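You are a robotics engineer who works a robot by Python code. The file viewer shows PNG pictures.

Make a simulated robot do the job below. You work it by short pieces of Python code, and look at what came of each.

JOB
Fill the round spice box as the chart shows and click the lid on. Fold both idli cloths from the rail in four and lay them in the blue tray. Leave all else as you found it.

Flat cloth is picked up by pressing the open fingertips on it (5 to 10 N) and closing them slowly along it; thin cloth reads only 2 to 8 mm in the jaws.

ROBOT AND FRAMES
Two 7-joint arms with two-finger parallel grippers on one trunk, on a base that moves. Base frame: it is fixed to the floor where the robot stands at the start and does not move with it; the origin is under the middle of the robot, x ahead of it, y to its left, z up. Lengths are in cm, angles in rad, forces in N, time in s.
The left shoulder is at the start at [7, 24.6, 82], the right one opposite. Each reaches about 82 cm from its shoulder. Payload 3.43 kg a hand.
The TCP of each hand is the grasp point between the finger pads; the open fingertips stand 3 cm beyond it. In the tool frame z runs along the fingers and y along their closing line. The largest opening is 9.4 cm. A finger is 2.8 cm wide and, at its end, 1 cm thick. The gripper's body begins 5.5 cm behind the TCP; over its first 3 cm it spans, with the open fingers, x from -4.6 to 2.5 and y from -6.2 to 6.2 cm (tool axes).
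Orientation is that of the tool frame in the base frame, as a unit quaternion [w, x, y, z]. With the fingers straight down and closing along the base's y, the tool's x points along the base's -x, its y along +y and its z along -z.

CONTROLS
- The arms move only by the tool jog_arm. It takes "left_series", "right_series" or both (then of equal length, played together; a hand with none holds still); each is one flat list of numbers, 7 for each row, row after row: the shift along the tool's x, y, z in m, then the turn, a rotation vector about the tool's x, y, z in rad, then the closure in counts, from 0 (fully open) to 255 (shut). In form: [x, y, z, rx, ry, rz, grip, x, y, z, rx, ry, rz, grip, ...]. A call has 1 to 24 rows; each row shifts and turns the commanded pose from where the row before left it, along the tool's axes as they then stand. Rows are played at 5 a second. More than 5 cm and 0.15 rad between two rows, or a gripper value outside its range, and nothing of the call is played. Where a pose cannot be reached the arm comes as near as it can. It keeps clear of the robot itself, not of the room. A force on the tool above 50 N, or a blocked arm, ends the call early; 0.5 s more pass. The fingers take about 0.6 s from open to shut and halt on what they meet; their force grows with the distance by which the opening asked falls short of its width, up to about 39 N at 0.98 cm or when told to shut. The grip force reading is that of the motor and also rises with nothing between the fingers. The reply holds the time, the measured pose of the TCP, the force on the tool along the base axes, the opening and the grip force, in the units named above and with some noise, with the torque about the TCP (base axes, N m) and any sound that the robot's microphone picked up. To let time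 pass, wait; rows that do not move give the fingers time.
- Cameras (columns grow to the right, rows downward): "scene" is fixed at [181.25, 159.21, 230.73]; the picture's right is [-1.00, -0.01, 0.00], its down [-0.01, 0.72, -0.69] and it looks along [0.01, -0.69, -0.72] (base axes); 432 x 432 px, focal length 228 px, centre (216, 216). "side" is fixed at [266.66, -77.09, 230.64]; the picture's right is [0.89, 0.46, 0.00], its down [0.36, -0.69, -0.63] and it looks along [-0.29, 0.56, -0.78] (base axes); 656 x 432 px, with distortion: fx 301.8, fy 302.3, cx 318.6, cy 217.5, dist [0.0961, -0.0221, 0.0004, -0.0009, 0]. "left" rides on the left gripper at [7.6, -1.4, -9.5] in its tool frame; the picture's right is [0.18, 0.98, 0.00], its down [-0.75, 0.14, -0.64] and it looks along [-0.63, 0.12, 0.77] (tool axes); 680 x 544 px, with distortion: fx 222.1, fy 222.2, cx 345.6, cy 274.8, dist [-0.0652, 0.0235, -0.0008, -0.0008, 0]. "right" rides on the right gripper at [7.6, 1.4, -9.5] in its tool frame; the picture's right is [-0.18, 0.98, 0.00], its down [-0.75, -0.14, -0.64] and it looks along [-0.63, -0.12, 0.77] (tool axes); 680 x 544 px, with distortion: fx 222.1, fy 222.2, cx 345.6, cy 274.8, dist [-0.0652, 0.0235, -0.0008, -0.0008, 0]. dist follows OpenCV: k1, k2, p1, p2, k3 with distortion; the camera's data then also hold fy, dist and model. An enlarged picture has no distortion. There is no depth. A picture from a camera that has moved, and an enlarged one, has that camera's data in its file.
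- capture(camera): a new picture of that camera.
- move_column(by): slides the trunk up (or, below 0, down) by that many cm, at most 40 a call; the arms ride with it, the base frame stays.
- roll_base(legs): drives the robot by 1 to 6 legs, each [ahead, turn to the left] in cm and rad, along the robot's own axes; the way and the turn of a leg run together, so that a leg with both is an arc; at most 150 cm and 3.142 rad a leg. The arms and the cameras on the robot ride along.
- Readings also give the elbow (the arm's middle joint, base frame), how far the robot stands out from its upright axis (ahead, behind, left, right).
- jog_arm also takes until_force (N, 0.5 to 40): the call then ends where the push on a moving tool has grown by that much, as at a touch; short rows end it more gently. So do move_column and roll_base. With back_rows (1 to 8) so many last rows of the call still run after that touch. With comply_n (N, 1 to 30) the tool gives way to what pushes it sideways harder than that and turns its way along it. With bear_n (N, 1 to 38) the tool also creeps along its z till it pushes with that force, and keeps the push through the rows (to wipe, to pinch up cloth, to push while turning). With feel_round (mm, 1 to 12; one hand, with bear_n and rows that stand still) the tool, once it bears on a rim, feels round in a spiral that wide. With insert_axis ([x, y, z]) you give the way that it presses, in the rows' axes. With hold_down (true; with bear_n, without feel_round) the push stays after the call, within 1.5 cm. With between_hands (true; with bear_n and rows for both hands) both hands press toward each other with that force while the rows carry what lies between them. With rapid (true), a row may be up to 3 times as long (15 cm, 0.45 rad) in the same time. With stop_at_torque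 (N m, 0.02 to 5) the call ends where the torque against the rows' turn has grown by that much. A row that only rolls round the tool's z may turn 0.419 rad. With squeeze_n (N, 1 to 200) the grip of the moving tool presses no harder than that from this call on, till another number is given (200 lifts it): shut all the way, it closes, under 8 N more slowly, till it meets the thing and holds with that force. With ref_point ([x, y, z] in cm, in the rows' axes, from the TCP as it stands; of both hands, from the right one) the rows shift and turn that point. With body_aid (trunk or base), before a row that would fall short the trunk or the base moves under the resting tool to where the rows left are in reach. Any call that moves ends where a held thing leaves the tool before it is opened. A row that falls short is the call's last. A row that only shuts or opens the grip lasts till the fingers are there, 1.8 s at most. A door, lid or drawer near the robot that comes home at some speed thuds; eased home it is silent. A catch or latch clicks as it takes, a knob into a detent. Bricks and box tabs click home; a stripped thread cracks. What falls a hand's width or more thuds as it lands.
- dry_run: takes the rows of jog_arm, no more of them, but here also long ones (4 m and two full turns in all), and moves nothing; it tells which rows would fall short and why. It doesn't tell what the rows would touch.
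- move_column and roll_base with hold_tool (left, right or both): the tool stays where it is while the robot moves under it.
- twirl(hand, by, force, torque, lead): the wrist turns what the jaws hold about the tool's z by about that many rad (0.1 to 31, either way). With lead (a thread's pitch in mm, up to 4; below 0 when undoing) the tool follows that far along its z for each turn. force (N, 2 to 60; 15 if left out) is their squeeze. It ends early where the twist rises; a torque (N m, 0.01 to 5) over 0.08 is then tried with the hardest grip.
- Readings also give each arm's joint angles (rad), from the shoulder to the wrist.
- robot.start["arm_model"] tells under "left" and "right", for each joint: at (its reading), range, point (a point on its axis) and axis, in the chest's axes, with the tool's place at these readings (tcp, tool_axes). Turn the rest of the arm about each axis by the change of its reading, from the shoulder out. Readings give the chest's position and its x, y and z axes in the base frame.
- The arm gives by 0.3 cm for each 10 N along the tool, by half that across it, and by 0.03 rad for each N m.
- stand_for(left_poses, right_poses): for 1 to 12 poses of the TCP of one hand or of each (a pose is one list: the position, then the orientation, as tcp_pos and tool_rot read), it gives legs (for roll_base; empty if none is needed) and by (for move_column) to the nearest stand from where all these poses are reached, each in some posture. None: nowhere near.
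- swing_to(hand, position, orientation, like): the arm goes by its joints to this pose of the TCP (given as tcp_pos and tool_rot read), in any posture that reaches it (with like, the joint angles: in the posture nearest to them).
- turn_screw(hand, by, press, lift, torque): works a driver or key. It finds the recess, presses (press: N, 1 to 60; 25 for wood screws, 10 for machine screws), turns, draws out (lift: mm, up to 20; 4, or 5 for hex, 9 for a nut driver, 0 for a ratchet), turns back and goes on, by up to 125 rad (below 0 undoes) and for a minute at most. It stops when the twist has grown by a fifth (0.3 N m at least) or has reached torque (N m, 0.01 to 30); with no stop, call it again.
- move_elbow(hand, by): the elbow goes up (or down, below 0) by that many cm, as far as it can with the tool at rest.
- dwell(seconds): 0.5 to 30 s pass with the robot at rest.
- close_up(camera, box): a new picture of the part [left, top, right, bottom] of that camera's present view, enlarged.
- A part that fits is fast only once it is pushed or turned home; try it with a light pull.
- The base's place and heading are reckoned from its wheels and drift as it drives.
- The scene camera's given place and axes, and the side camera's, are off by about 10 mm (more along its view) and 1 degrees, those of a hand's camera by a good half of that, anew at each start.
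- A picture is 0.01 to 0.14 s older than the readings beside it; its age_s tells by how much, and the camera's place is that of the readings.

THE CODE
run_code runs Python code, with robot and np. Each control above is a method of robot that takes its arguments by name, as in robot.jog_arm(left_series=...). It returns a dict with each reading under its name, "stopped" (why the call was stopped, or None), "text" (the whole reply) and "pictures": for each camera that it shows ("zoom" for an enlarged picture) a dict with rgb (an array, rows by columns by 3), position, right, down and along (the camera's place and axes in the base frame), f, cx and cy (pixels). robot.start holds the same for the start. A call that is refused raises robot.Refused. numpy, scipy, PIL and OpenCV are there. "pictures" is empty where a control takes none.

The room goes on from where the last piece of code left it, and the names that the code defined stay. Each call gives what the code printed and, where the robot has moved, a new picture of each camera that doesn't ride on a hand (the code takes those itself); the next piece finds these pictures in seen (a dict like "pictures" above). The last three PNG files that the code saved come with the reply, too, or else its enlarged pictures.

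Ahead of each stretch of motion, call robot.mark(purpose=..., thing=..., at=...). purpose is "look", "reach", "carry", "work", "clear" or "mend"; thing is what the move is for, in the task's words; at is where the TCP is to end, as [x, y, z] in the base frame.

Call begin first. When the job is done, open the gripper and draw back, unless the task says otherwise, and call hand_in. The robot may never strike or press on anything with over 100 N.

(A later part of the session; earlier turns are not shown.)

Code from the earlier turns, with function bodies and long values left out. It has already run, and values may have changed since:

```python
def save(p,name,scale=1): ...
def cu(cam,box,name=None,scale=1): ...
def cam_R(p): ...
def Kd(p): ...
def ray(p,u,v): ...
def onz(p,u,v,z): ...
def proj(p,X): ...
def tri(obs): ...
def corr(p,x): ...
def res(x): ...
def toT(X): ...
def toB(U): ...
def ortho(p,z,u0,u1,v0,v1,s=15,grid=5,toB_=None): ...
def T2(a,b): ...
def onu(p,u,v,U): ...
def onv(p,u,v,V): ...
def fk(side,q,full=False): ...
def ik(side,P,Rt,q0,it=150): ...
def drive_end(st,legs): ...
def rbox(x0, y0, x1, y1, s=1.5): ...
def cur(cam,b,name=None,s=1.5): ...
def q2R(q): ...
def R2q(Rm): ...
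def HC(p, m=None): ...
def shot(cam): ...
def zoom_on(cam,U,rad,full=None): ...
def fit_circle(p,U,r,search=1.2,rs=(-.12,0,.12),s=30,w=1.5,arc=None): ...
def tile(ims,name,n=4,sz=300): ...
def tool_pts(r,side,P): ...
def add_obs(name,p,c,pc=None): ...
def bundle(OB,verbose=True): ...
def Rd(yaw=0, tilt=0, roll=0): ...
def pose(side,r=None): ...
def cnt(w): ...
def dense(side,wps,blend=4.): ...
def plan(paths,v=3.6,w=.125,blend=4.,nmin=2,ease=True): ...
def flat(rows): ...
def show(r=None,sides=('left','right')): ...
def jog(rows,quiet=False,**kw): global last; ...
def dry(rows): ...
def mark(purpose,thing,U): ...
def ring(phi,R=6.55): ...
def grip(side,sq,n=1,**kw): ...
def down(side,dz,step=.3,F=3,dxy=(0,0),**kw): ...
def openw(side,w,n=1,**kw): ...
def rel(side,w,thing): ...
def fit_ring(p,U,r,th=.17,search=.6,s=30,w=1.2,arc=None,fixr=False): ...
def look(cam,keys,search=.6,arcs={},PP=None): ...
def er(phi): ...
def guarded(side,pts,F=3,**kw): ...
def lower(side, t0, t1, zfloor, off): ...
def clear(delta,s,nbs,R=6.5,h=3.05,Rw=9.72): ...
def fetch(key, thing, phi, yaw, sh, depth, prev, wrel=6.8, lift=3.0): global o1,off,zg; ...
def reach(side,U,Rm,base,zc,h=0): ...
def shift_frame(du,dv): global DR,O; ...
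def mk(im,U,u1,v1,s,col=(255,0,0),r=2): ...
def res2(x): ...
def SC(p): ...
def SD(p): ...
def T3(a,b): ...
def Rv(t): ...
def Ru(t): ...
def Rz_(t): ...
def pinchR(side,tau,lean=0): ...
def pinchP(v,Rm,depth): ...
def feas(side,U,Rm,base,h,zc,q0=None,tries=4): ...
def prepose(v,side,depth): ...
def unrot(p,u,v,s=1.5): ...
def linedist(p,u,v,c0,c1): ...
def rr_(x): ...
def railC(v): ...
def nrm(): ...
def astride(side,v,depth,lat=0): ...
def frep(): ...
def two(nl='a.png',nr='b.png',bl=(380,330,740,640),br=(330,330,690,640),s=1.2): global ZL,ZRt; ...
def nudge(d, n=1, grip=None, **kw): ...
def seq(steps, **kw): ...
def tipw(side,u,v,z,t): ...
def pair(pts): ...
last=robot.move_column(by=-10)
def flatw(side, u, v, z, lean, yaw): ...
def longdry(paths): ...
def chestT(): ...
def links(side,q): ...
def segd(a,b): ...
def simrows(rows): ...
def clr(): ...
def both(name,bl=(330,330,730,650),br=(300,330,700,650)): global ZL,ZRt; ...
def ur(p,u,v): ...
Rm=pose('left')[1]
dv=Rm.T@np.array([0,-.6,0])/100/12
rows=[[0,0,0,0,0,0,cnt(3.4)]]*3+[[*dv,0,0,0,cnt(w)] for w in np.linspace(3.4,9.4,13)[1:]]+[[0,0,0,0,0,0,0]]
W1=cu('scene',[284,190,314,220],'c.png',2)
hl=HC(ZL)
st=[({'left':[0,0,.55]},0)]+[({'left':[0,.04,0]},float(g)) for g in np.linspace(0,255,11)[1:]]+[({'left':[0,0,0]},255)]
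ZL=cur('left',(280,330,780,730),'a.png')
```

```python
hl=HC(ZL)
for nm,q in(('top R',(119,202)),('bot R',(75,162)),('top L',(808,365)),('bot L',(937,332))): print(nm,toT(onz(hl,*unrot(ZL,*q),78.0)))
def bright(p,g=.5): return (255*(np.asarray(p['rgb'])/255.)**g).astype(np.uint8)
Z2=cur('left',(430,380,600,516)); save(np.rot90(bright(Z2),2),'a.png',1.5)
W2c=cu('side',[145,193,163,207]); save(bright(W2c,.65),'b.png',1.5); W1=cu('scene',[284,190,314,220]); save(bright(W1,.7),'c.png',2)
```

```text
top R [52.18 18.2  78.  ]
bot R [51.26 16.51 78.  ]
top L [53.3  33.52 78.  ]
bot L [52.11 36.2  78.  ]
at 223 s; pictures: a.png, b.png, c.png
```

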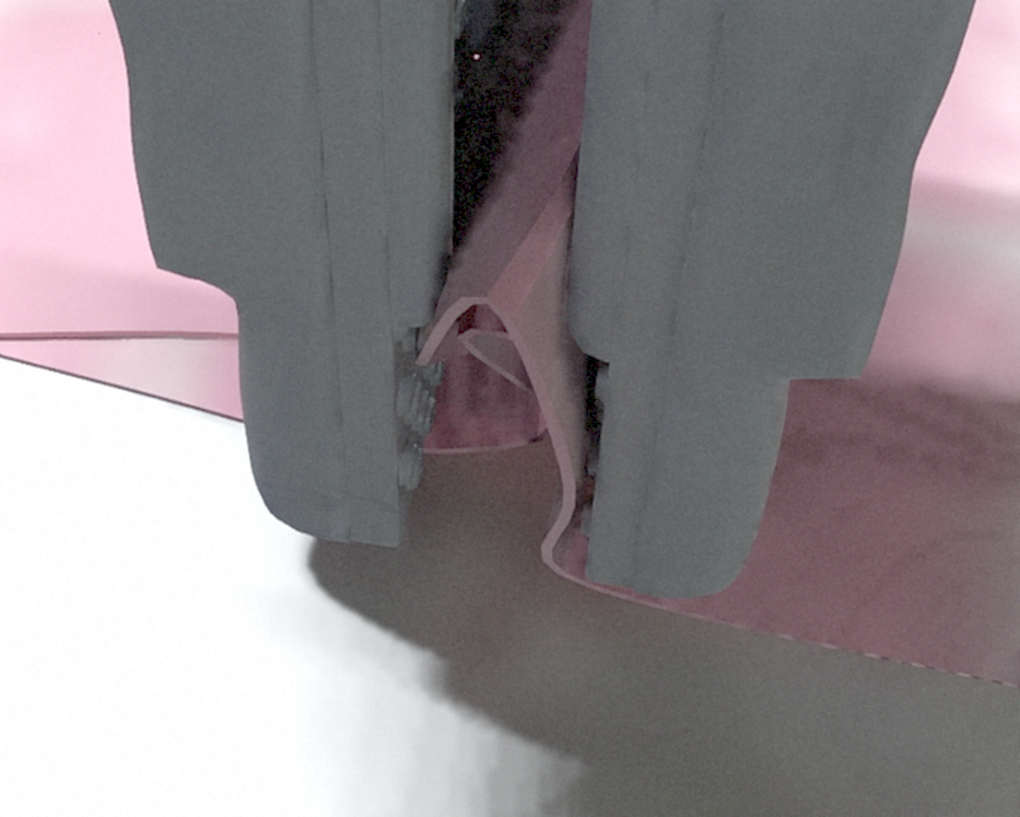

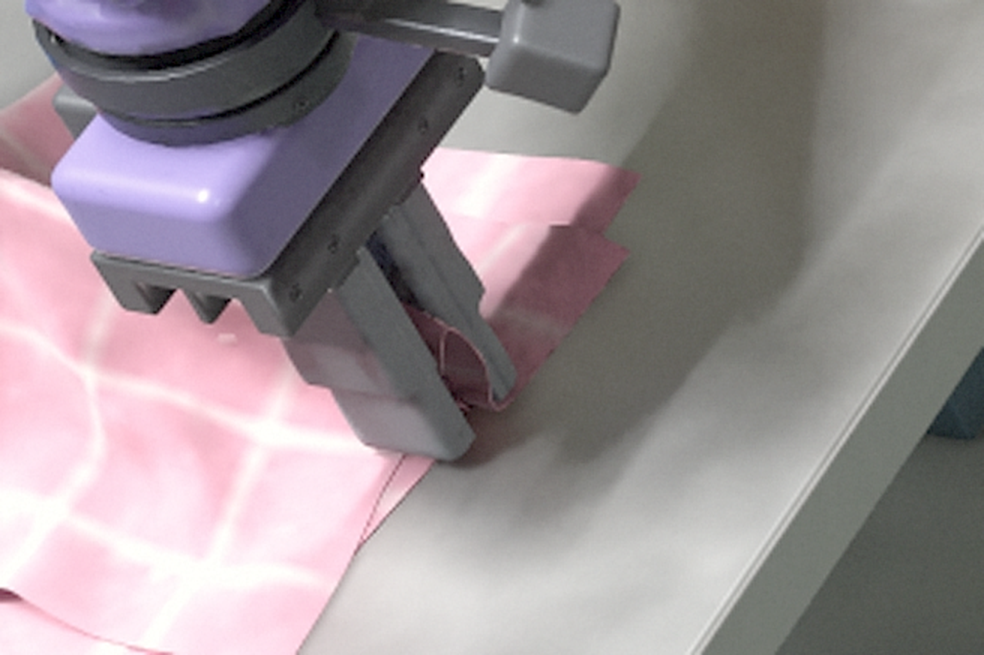

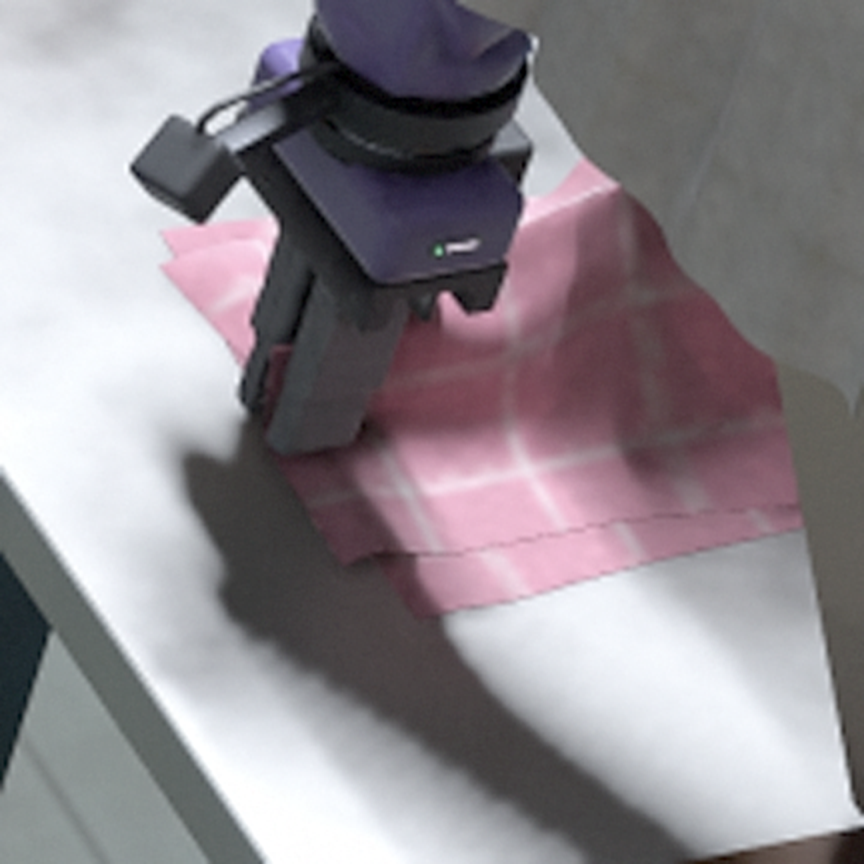

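```python
def tips(side): p,Rm=pose(side); return p+3*Rm[:,2]
def tw(side,u,v,z,lean,roll=0):
    Rm=Ru(roll)@Rv(lean)@Rd(-180 if side=='left' else 0); return np.array([u,v,z])-3*Rm[:,2],Rm
print(tips('left'),tips('right'))
mark('work','pink idli cloth',tw('left',52,26.7,92,0)[0])
jog({'left':[[0,0,0,0,0,0,255]]},squeeze_n=30)
rows=plan({'left':[tw('left',52.1,26.7,85.3,0),tw('left',52.1,26.7,92,0)],'right':[tw('right',38.6,26.5,86.3,10),tw('right',38.6,26.7,92,10)]},v=1.4,blend=2)
jog(rows)
both('a.png',bl=(280,330,780,730),br=(250,330,750,730)); W2b=cu('side',[110,160,175,220],'b.png',1.5); W1=cu('scene',[280,180,330,230],'c.png',2)
```

```text
[51.59 26.87 78.51] [38.66 26.4  85.29]
left T [51.5  26.88 81.58] z [-0.002, 0.0, -1.0] y [-0.004, -1.0, -0.0] F [-0.2 -0.4  1.5] open 0.67 gf 38.3 elb [ 33.  53. 112.] q [1.511, 0.218, 1.148, 0.935, -0.948, -1.407, -1.698]
t 223.0 stopped: None ["left joints allow a turn about the tool's z of: [1.396, -5.236]"] chest [-10.03  38.57 115.36]
left T [52.07 26.73 94.94] z [0.0, 0.0, -1.0] y [0.004, -1.0, 0.0] F [-0.  -0.8 -0.2] open 0.63 gf 37.9 elb [ 34.  54. 119.] q [1.747, 0.279, 1.199, 1.049, -0.761, -1.656, -1.573]
right T [38.09 26.7  94.98] z [0.178, 0.003, -0.984] y [0.0, 1.0, 0.003] F [ 0.2 -0.7 -0.3] open 0.18 gf 23.1 elb [ 14.   0. 113.] q [1.475, 0.199, 1.63, 1.553, -1.239, -1.824, 1.567]
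t 226.2 stopped: None ["left joints allow a turn about the tool's z of: [1.571, -5.236]", "right joints allow a turn about the tool's z of: [2.094, -4.712]"] chest [-10.    38.58 115.34]
at 230 s; pictures: scene, side, a.png, b.png, c.png
```

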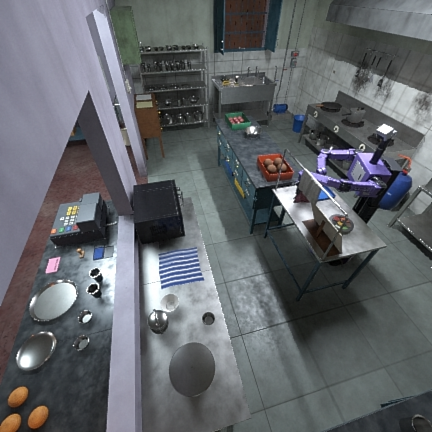

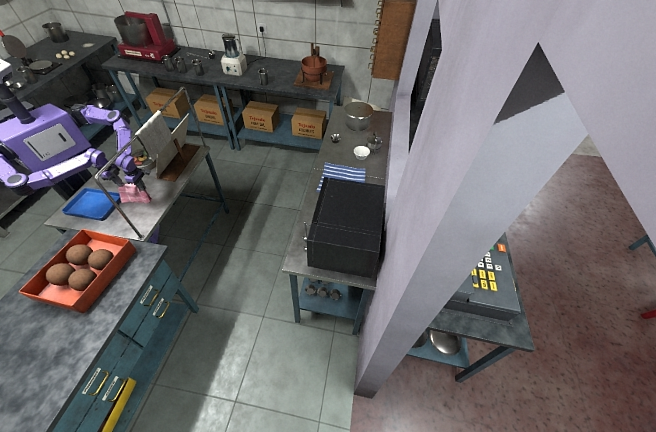

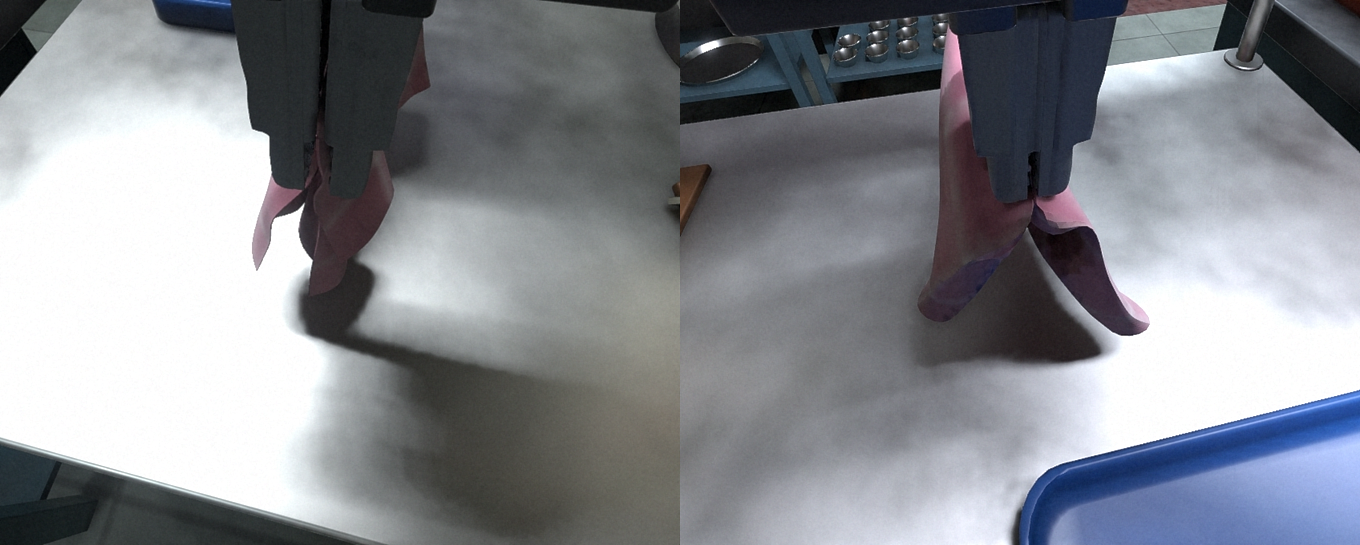

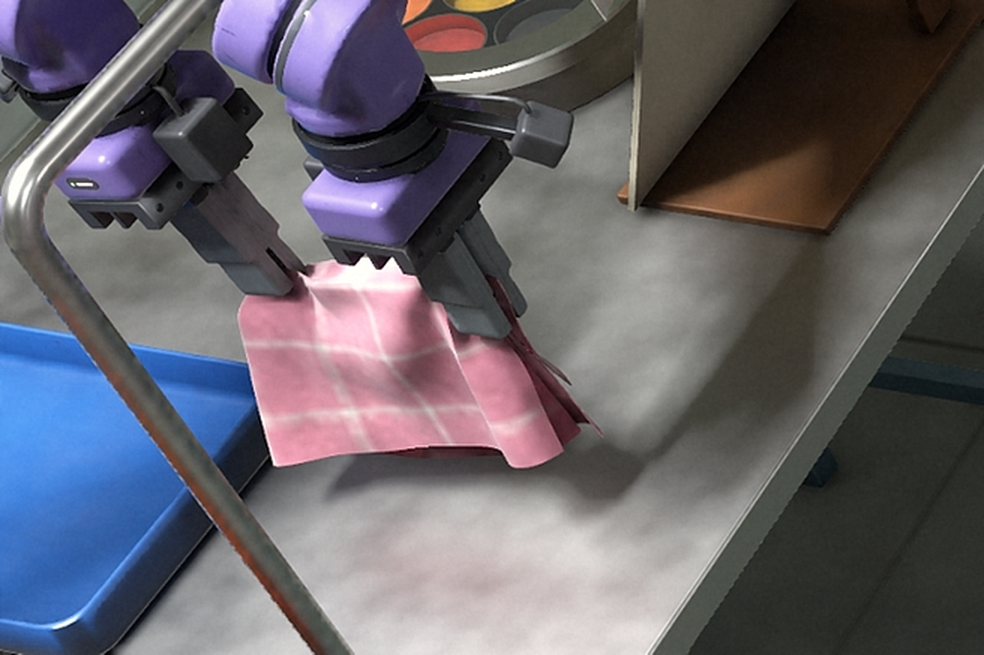

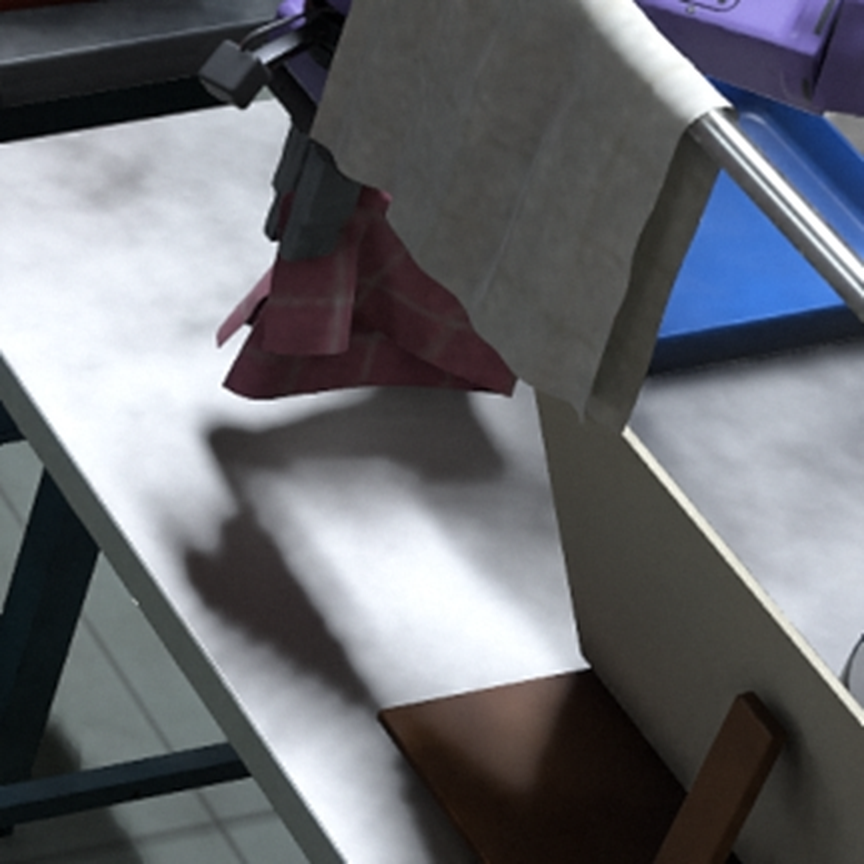

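```python
import inspect
show()
print(last['text'])
```

```text
left T [52.07 26.73 94.94] z [0.0, 0.0, -1.0] y [0.004, -1.0, 0.0] F [-0.  -0.8 -0.2] open 0.63 gf 37.9 elb [ 34.  54. 119.] q [1.747, 0.279, 1.199, 1.049, -0.761, -1.656, -1.573]
right T [38.09 26.7  94.98] z [0.178, 0.003, -0.984] y [0.0, 1.0, 0.003] F [ 0.2 -0.7 -0.3] open 0.18 gf 23.1 elb [ 14.   0. 113.] q [1.475, 0.199, 1.63, 1.553, -1.239, -1.824, 1.567]
t 226.2 stopped: None ["left joints allow a turn about the tool's z of: [1.571, -5.236]", "right joints allow a turn about the tool's z of: [2.094, -4.712]"] chest [-10.    38.58 115.34]
t: 226.2
left_tcp_pos: [110.23, -8.17, 94.94]
left_tool_rot: [0.0, 0.99, 0.143, 0.0]
left_ft_force: [0.2, -0.8, -0.2]
left_moment: [0.12, 0.03, 0.0]
left_opening: 0.63
left_gripper_force: 37.9
left_joint angles: [1.747, 0.279, 1.199, 1.049, -0.761, -1.656, -1.573]
left_elbow: [84.8, 13.1, 119.3]
right_tcp_pos: [96.81, -12.1, 94.98]
right_tool_rot: [0.088, -0.14, 0.986, 0.014]
right_ft_force: [0.4, -0.6, -0.3]
right_moment: [0.1, 0.0, 0.04]
right_opening: 0.18
right_gripper_force: 23.1
right_joint angles: [1.475, 0.199, 1.63, 1.553, -1.239, -1.824, 1.567]
right_elbow: [81.0, -44.2, 112.7]
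left joints allow a turn about the tool's z of: [1.571, -5.236]
right joints allow a turn about the tool's z of: [2.094, -4.712]
trunk travel left (down, up): [-73.4, 10.6]
robot x, y, heading: [47.48, -14.09, -0.077]
stands out: [72.0, 27.0, 38.0, 33.0]
chest position: [47.32, -14.11, 115.34]
chest axes: [[0.9971, -0.0755, -0.0002], [0.0755, 0.9971, 0.0], [0.0002, 0.0, 1.0]]
at 230 s; pictures: none, as the robot has not moved
```

```python
a=cu('side',[50,120,200,250],'a.png',1); 
b=cu('scene',[265,150,365,240],'b.png',1)
L=shot('left'); R_=shot('right')
save(np.hstack([np.rot90(L['rgb'],2),np.rot90(R_['rgb'],2)]),'c.png')
print(a['rgb'].shape,b['rgb'].shape)
```

```text
(437, 656, 3) (432, 432, 3)
at 230 s; pictures: a.png, b.png, c.png
```

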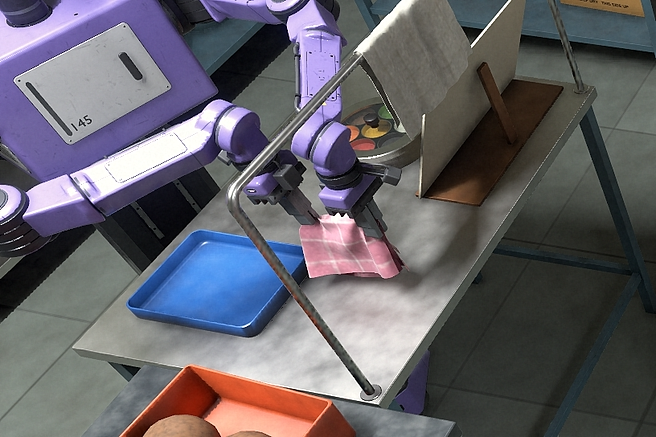

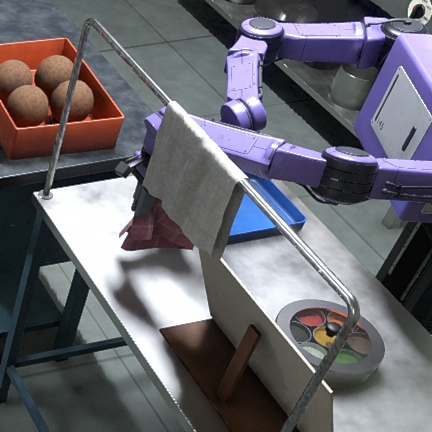

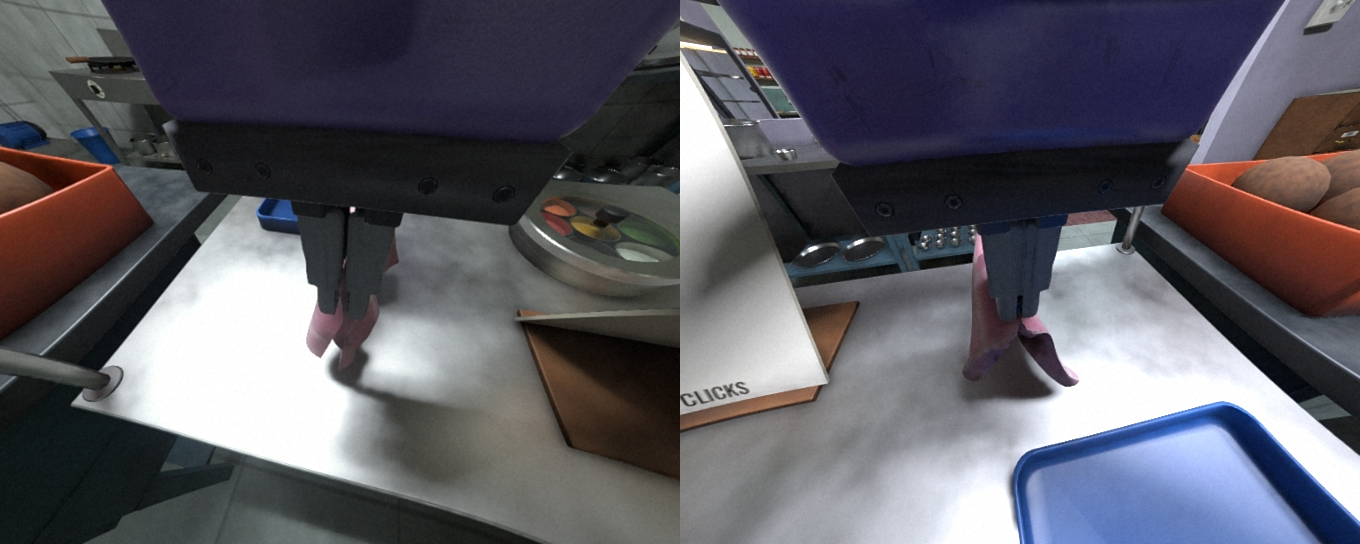

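```python
mark('carry','pink idli cloth',[13.1,15,82.5])
last=robot.move_column(by=10.2,hold_tool='both'); show(); clr()
print(tips('left'),tips('right'))
def path_tray(pts,uR=12.9,sep=13.9,ll=-3,lr=6):
    return {'left':[tw('left',uR+sep+du,v,z,ll,ro) for du,v,z,ro in pts],'right':[tw('right',uR+du,v,z,lr,ro) for du,v,z,ro in pts]}
rows=plan(path_tray([(14,34,92,0),(3,35,90.3,0),(0,34,89.2,0),(0,28,88.6,0),(0,24,86,0),(0,19.5,83,0),(0,15,79.6,0)]),v=3.2,blend=3)
dry(rows); print(simrows(rows))
```

```text
left T [52.05 26.69 94.84] z [0.006, -0.001, -1.0] y [0.004, -1.0, 0.001] F [ 0.1 -0.4 -0.5] open 0.63 gf 37.8 elb [ 33.  53. 124.] q [1.56, 0.232, 1.169, 0.96, -0.923, -1.461, -1.665]
right T [38.04 26.73 94.91] z [0.175, 0.001, -0.985] y [0.001, 1.0, 0.001] F [ 0.1 -0.4  0.4] open 0.18 gf 22.9 elb [ 13.   1. 118.] q [1.293, 0.18, 1.546, 1.478, -1.491, -1.642, 1.473]
t 232.1 stopped: None [] chest [-10.01  38.58 125.61]
arm clearance (3.5, 1, 2)
[52.07 26.69 91.84] [38.57 26.74 91.96]
17 rows: every row is in reach
[(np.float64(4.0), 1, 2), (np.float64(4.7), 1, 2), (np.float64(4.8), 5, 5), (np.float64(4.8), 5, 5), (np.float64(4.9), 2, 2), (np.float64(4.9), 2, 2), (np.float64(4.9), 2, 2), (np.float64(4.9), 2, 2), (np.float64(4.9), 2, 2), (np.float64(4.9), 2, 2), (np.float64(4.9), 2, 2), (np.float64(4.9), 2, 2), (np.float64(4.9), 2, 2), (np.float64(4.9), 2, 2), (np.float64(4.9), 2, 2), (np.float64(4.9), 2, 2), (np.float64(4.9), 2, 2)]
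at 233 s; pictures: scene, side
```

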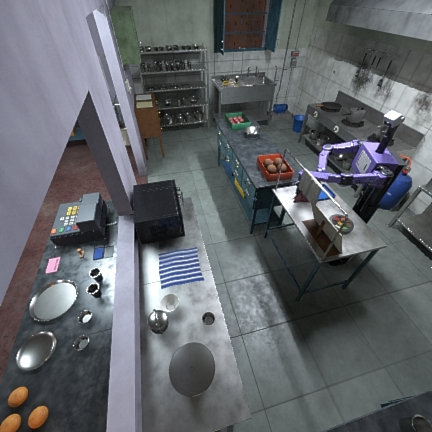

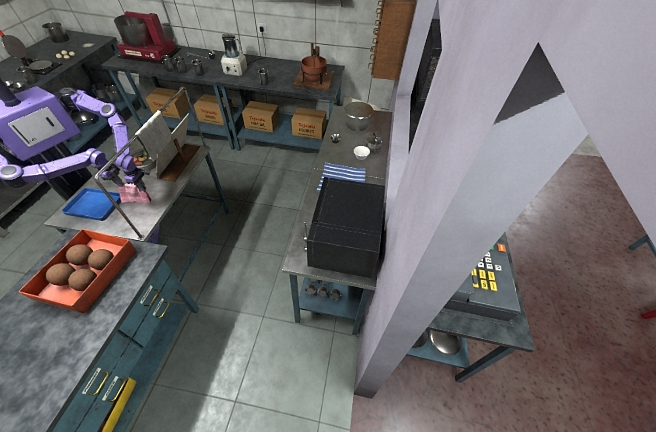

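```python
rows=plan(path_tray([(14,34,92,0),(3,35,90.3,0),(0,34,89.2,0),(0,28,88.6,0),(0,23.5,85.8,0)]),v=2.6,blend=3)
dry(rows); jog(rows); clr()
a=cu('side',[55,150,145,230],'a.png',1.3)
both('b.png',(250,300,770,700),(250,300,770,700))
```

```text
17 rows: every row is in reach
left T [26.91 23.55 88.87] z [-0.052, 0.003, -0.999] y [-0.002, -1.0, -0.003] F [-2.8 -1.2 -0.8] open 0.63 gf 38.1 elb [ 33.  52. 125.] q [1.592, 0.199, 1.044, 1.695, -1.222, -1.22, -0.976]
right T [12.63 23.4  88.93] z [0.107, -0.001, -0.994] y [0.002, 1.0, -0.001] F [ 2.1 -0.3  1.7] open 0.18 gf 22.9 elb [  5.  -8. 117.] q [1.267, 0.599, 1.164, 2.321, -1.794, -1.6, 1.988]
t 236.5 stopped: None ["left joints allow a turn about the tool's z of: [2.094, -4.538]", "right joints allow a turn about the tool's z of: [1.047, -5.061]"] chest [-10.01  38.58 125.55]
arm clearance (4.9, 2, 2)
at 237 s; pictures: scene, side, a.png, b.png
```

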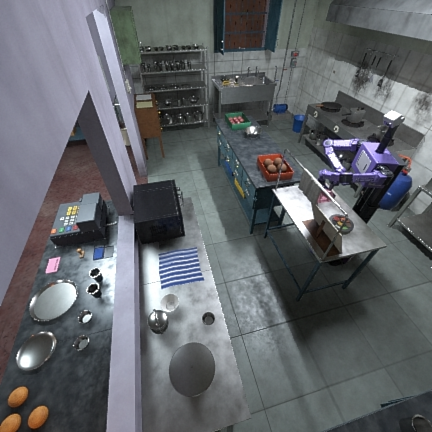

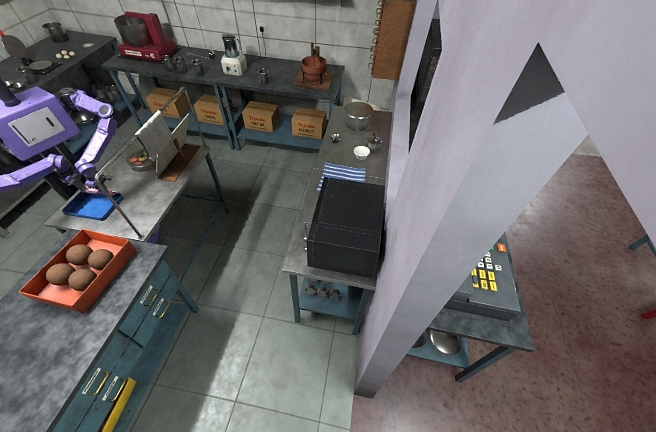

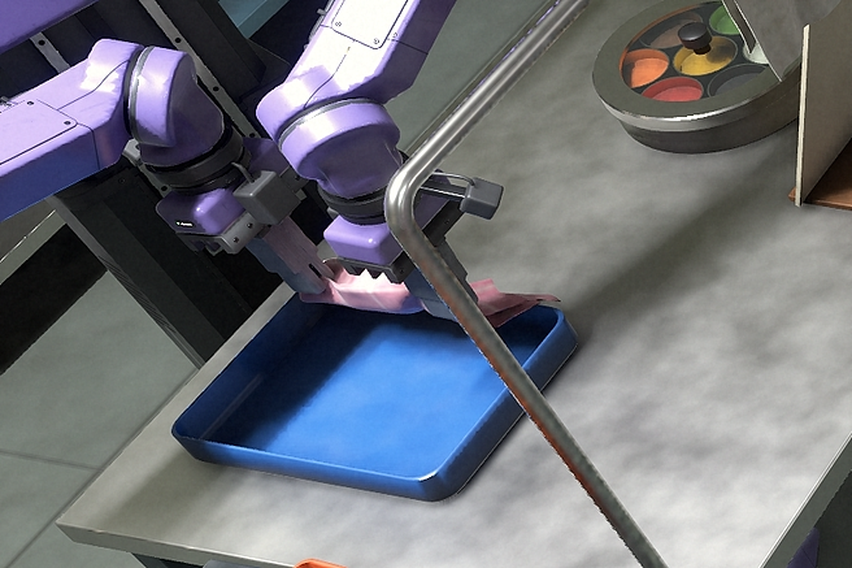

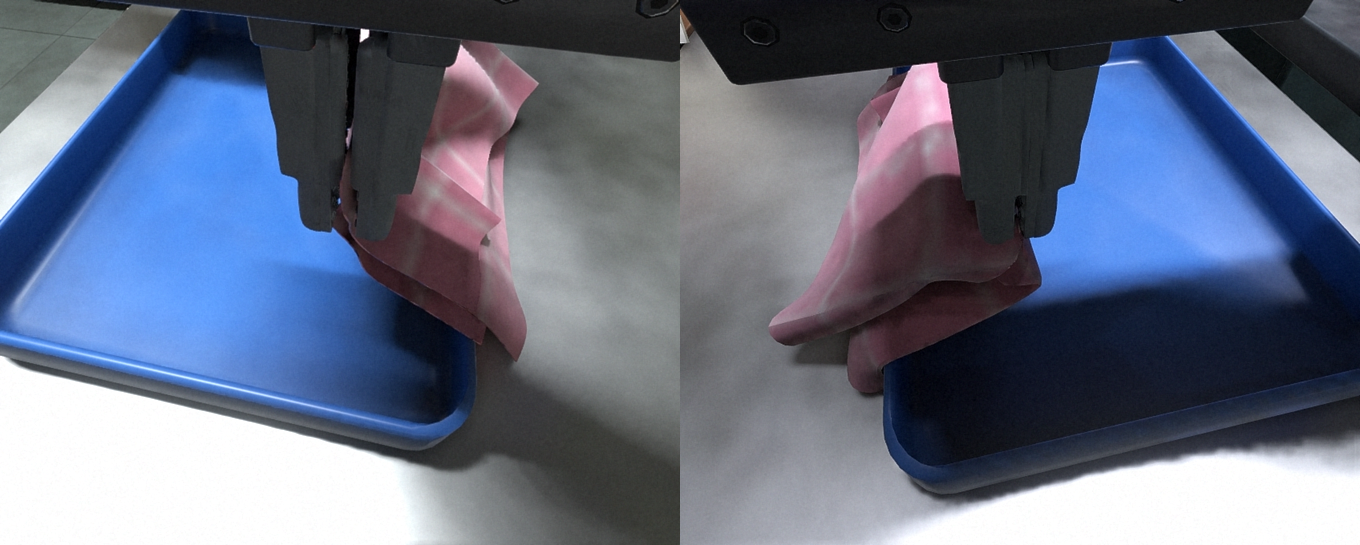

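```python
rows=plan(path_tray([(0,19.3,82.6,0),(0,16.5,80.4,0),(0,14.8,79.4,0)],uR=12.9,sep=13.7),v=1.6,blend=2)
jog(rows); print(tips('left'),tips('right'))
a=cu('side',[55,150,145,230],'a.png',1.3)
both('b.png',(250,300,770,700),(250,300,770,700))
```

```text
left T [26.75 14.82 82.46] z [-0.054, 0.004, -0.999] y [-0.002, -1.0, -0.004] F [-1.8 -0.  -0.2] open 0.63 gf 37.8 elb [ 29.  44. 118.] q [1.37, -0.124, 1.054, 1.175, -1.175, -1.223, -1.126]
right T [12.6  14.88 82.38] z [0.107, -0.001, -0.994] y [-0.0, 1.0, -0.001] F [1.8 0.1 2.8] open 0.18 gf 23.0 elb [ -1. -12. 117.] q [1.211, 0.855, 1.061, 2.227, -2.032, -1.323, 1.656]
t 239.2 stopped: None ["left joints allow a turn about the tool's z of: [1.92, -4.363]", "right joints allow a turn about the tool's z of: [1.396, -6.109]"] chest [-10.01  38.59 125.33]
[26.59 14.83 79.46] [12.92 14.88 79.4 ]
at 239 s; pictures: scene, side, a.png, b.png
```

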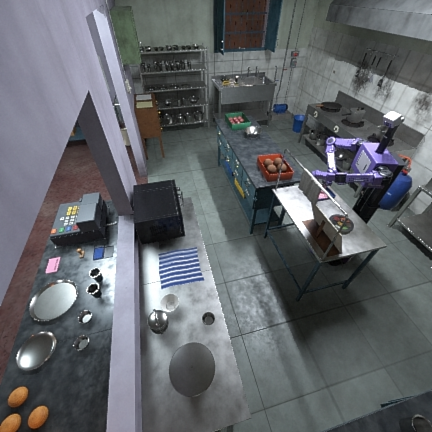

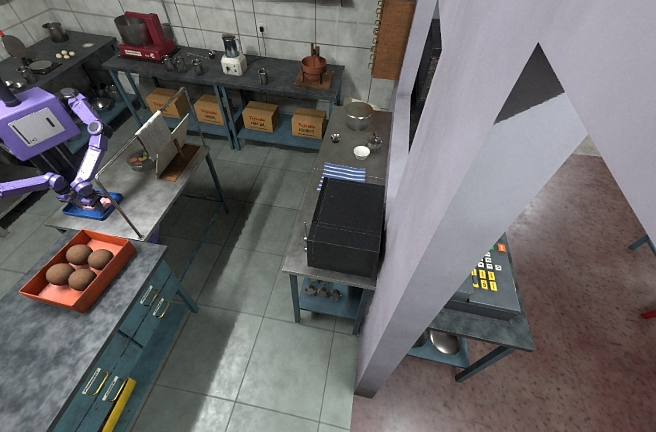

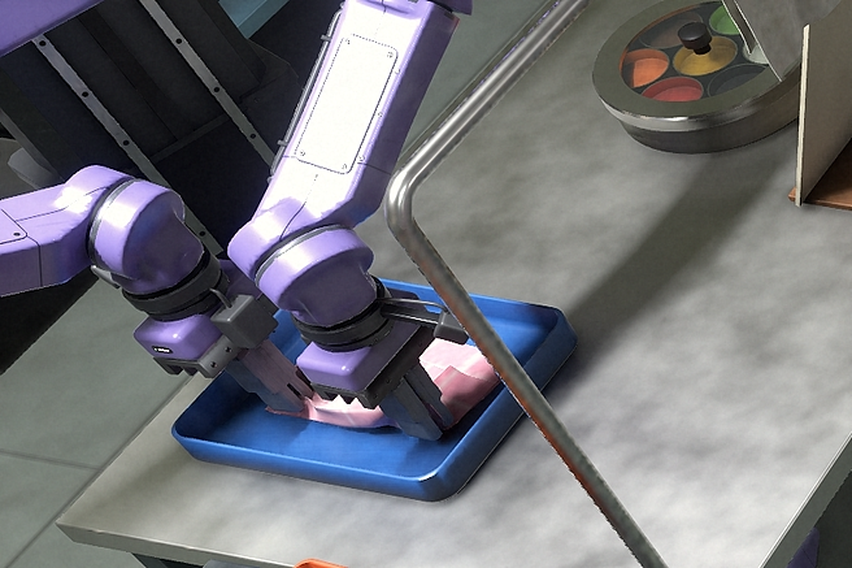

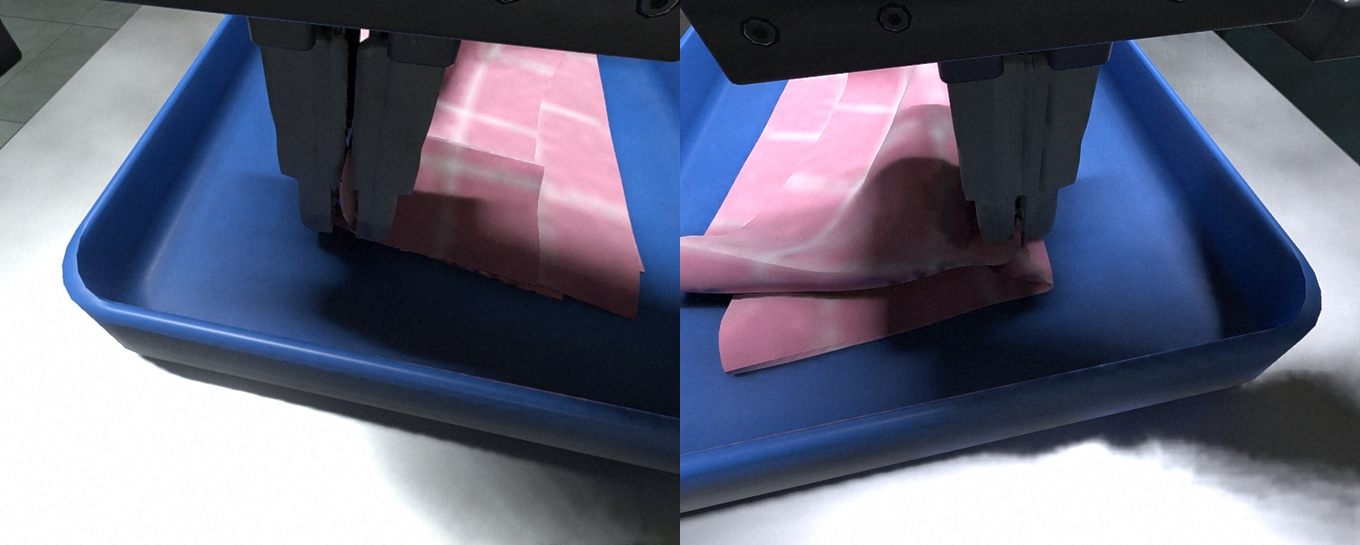

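```python
def orth2(name,z=78.6,u0=5,u1=35,v0=6,v1=31,s=22,grid=5):
    global OL,OR_
    ims=[]
    for cam in('left','right'):
        p=HC(shot(cam)); ims.append(ortho(p,z,u0,u1,v0,v1,s,grid))
        if cam=='left': OL=p
        else: OR_=p
    save(np.hstack(ims),name)
orth2('a.png')
both('b.png',(430,330,830,650),(130,300,630,700))
```

```text
at 239 s; pictures: a.png, b.png
```

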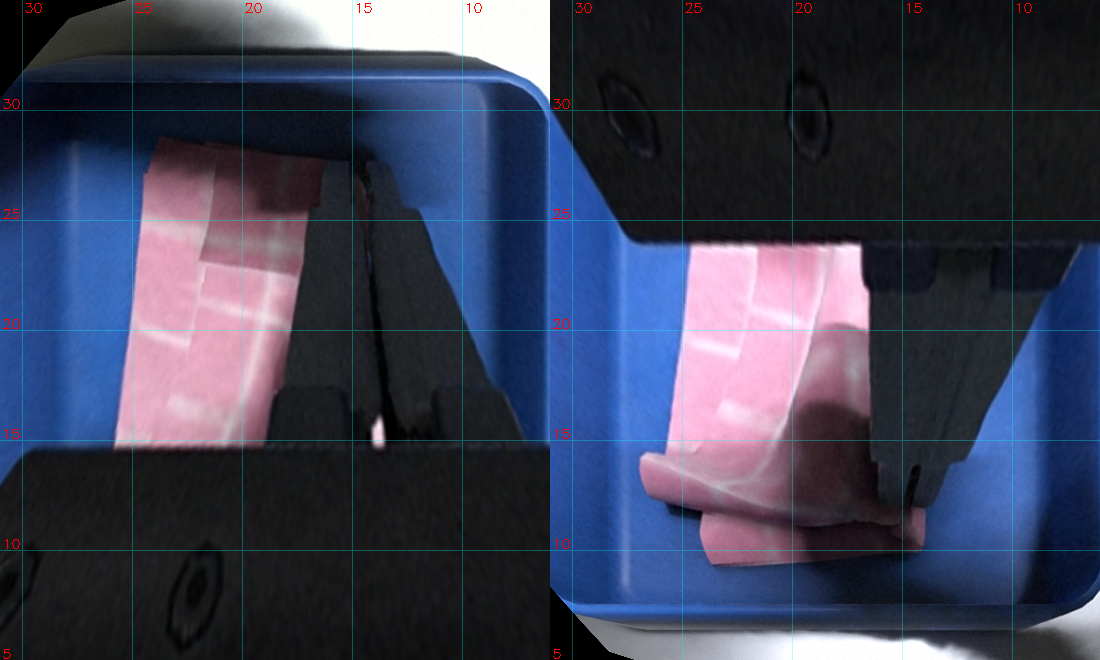

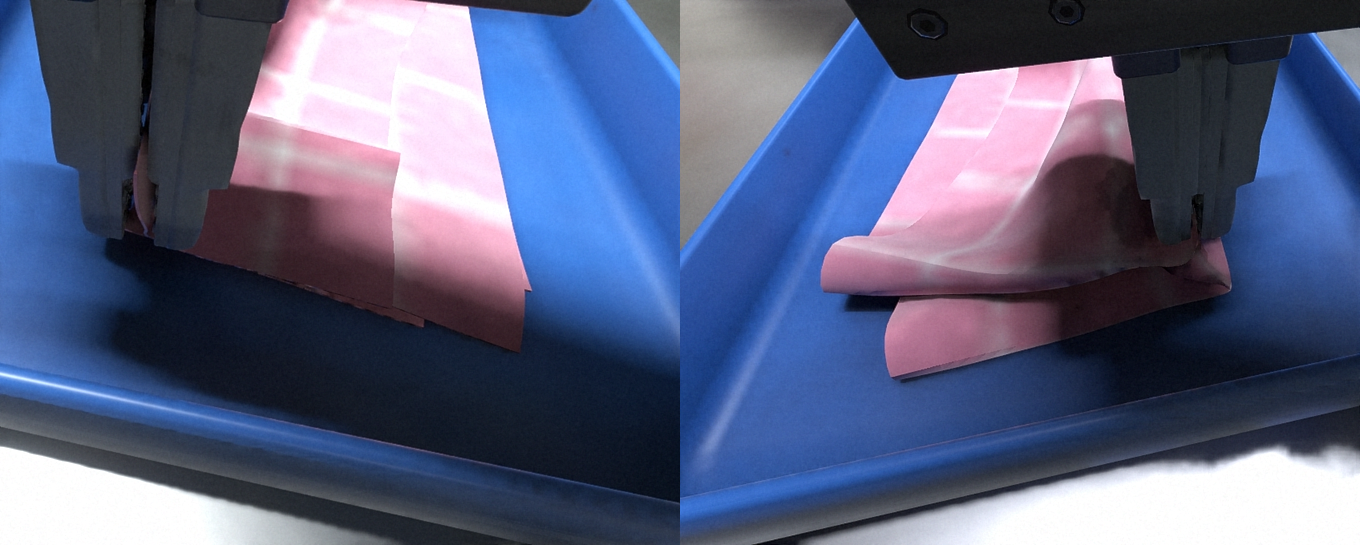

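```python
mark('clear','pink idli cloth',[13,13.7,82.6])
d=lambda v,z:{'left':[0,v,z],'right':[0,v,z]}
seq([(d(-.5,.1),cnt(1.6)),(d(-.7,.1),cnt(2.8))]); show()
both('b.png',(330,330,780,670),(250,330,700,670))
```

```text
left T [26.81 13.63 82.62] z [-0.055, -0.004, -0.998] y [-0.002, -1.0, 0.004] F [-0.2  0.4  0.9] open 2.85 gf 0.1 elb [ 28.  43. 118.] q [1.335, -0.152, 1.087, 1.108, -1.183, -1.248, -1.147]
right T [12.55 13.65 82.57] z [0.095, 0.003, -0.995] y [0.001, 1.0, 0.003] F [ 0.5 -0.3  0.8] open 2.77 gf 0.0 elb [ -3. -13. 117.] q [1.201, 0.901, 1.077, 2.224, -2.021, -1.307, 1.597]
t 240.3 stopped: None ["left joints allow a turn about the tool's z of: [1.92, -4.363]", "right joints allow a turn about the tool's z of: [1.396, -5.934]"] chest [-10.    38.6  125.63]
at 240 s; pictures: scene, side, b.png
```

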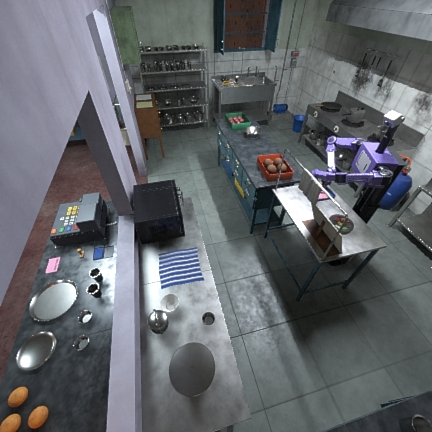

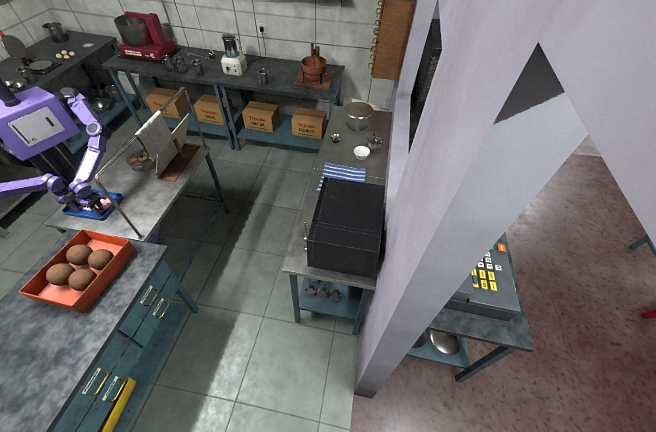

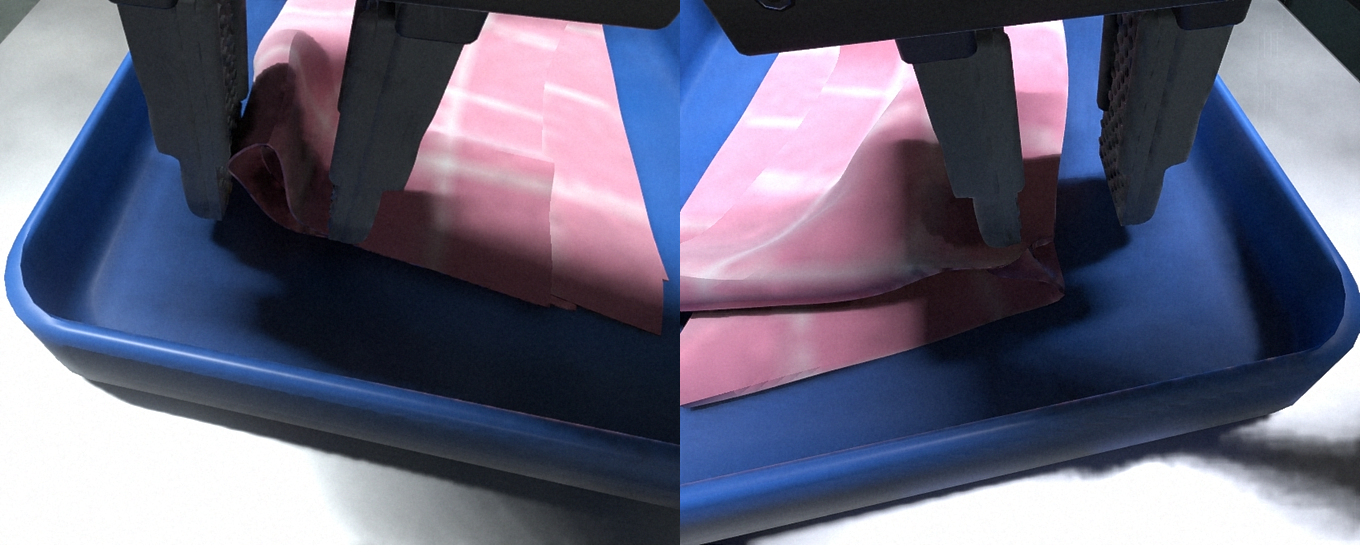

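```python
seq([({'left':[0,-1.0,.15],'right':[0,-.6,1.2]},None),({'left':[0,-1.1,.35],'right':[0,-.6,1.8]},None)]); show()
both('b.png',(330,330,780,670),(250,330,700,670)); orth2('a.png')
```

```text
left T [26.73 11.56 83.16] z [-0.055, -0.004, -0.998] y [-0.002, -1.0, 0.004] F [-0.9  0.1  0. ] open 2.85 gf 0.1 elb [ 27.  42. 117.] q [1.321, -0.223, 1.1, 1.0, -1.143, -1.279, -1.178]
right T [12.59 12.46 85.59] z [0.097, 0.002, -0.995] y [0.001, 1.0, 0.002] F [-0.1 -0.6  0.4] open 2.77 gf 0.1 elb [ -4. -14. 119.] q [1.281, 0.977, 1.08, 2.304, -1.944, -1.34, 1.562]
t 241.4 stopped: None ["left joints allow a turn about the tool's z of: [1.745, -4.363]", "right joints allow a turn about the tool's z of: [1.396, -5.934]"] chest [ -9.98  38.58 125.62]
at 241 s; pictures: scene, side, b.png, a.png
```

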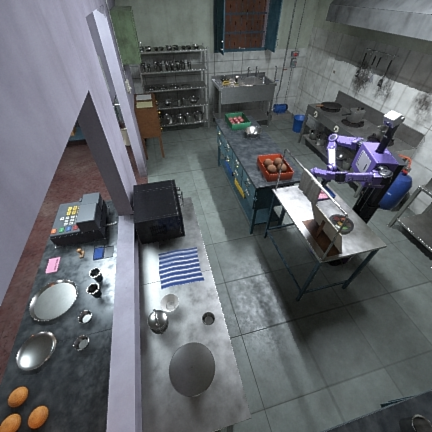

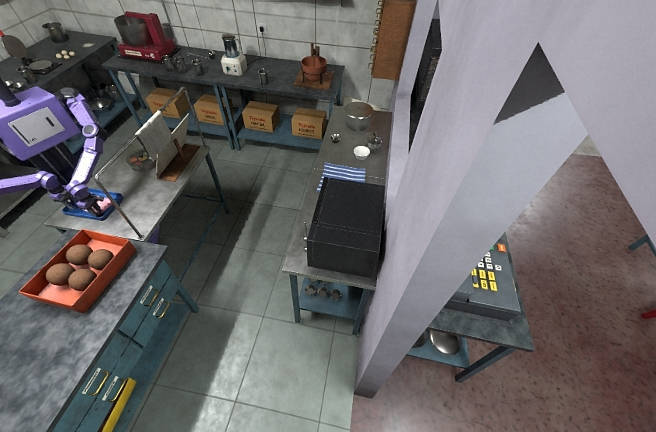

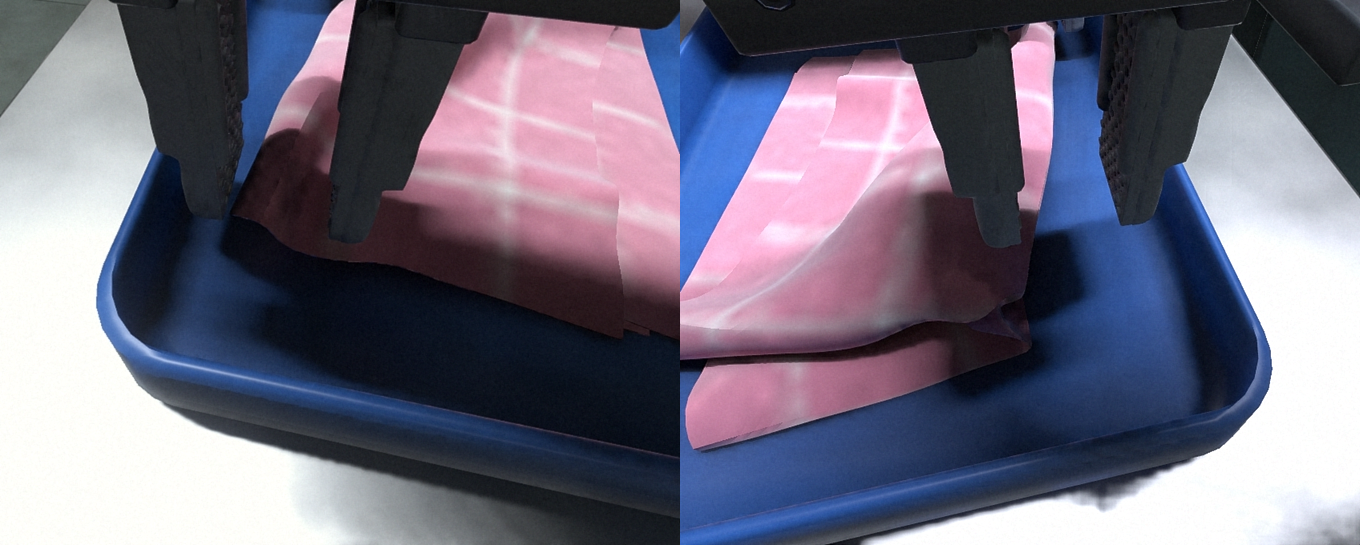

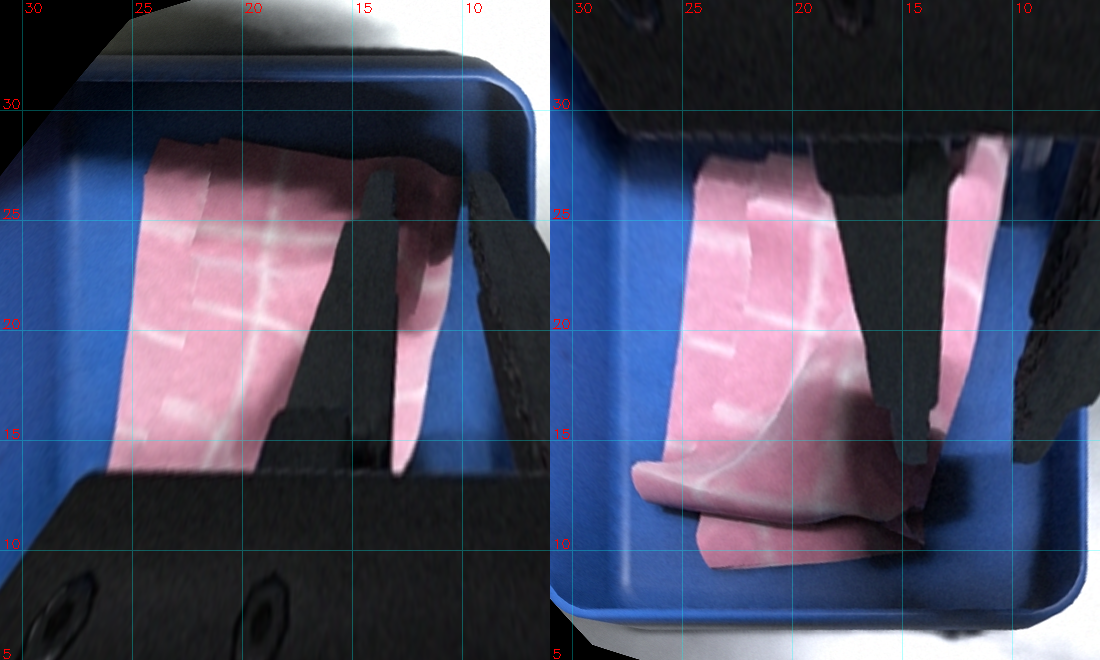

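```python
zr=cur('right',(130,340,580,700),'a.png',1.5); zr['cam']='right'
zl=cur('left',(560,300,900,600),'b.png',1.5); zl['cam']='left'
a=cu('side',[70,180,125,225],'c.png',1.3)
```

```text
at 241 s; pictures: a.png, b.png, c.png
```

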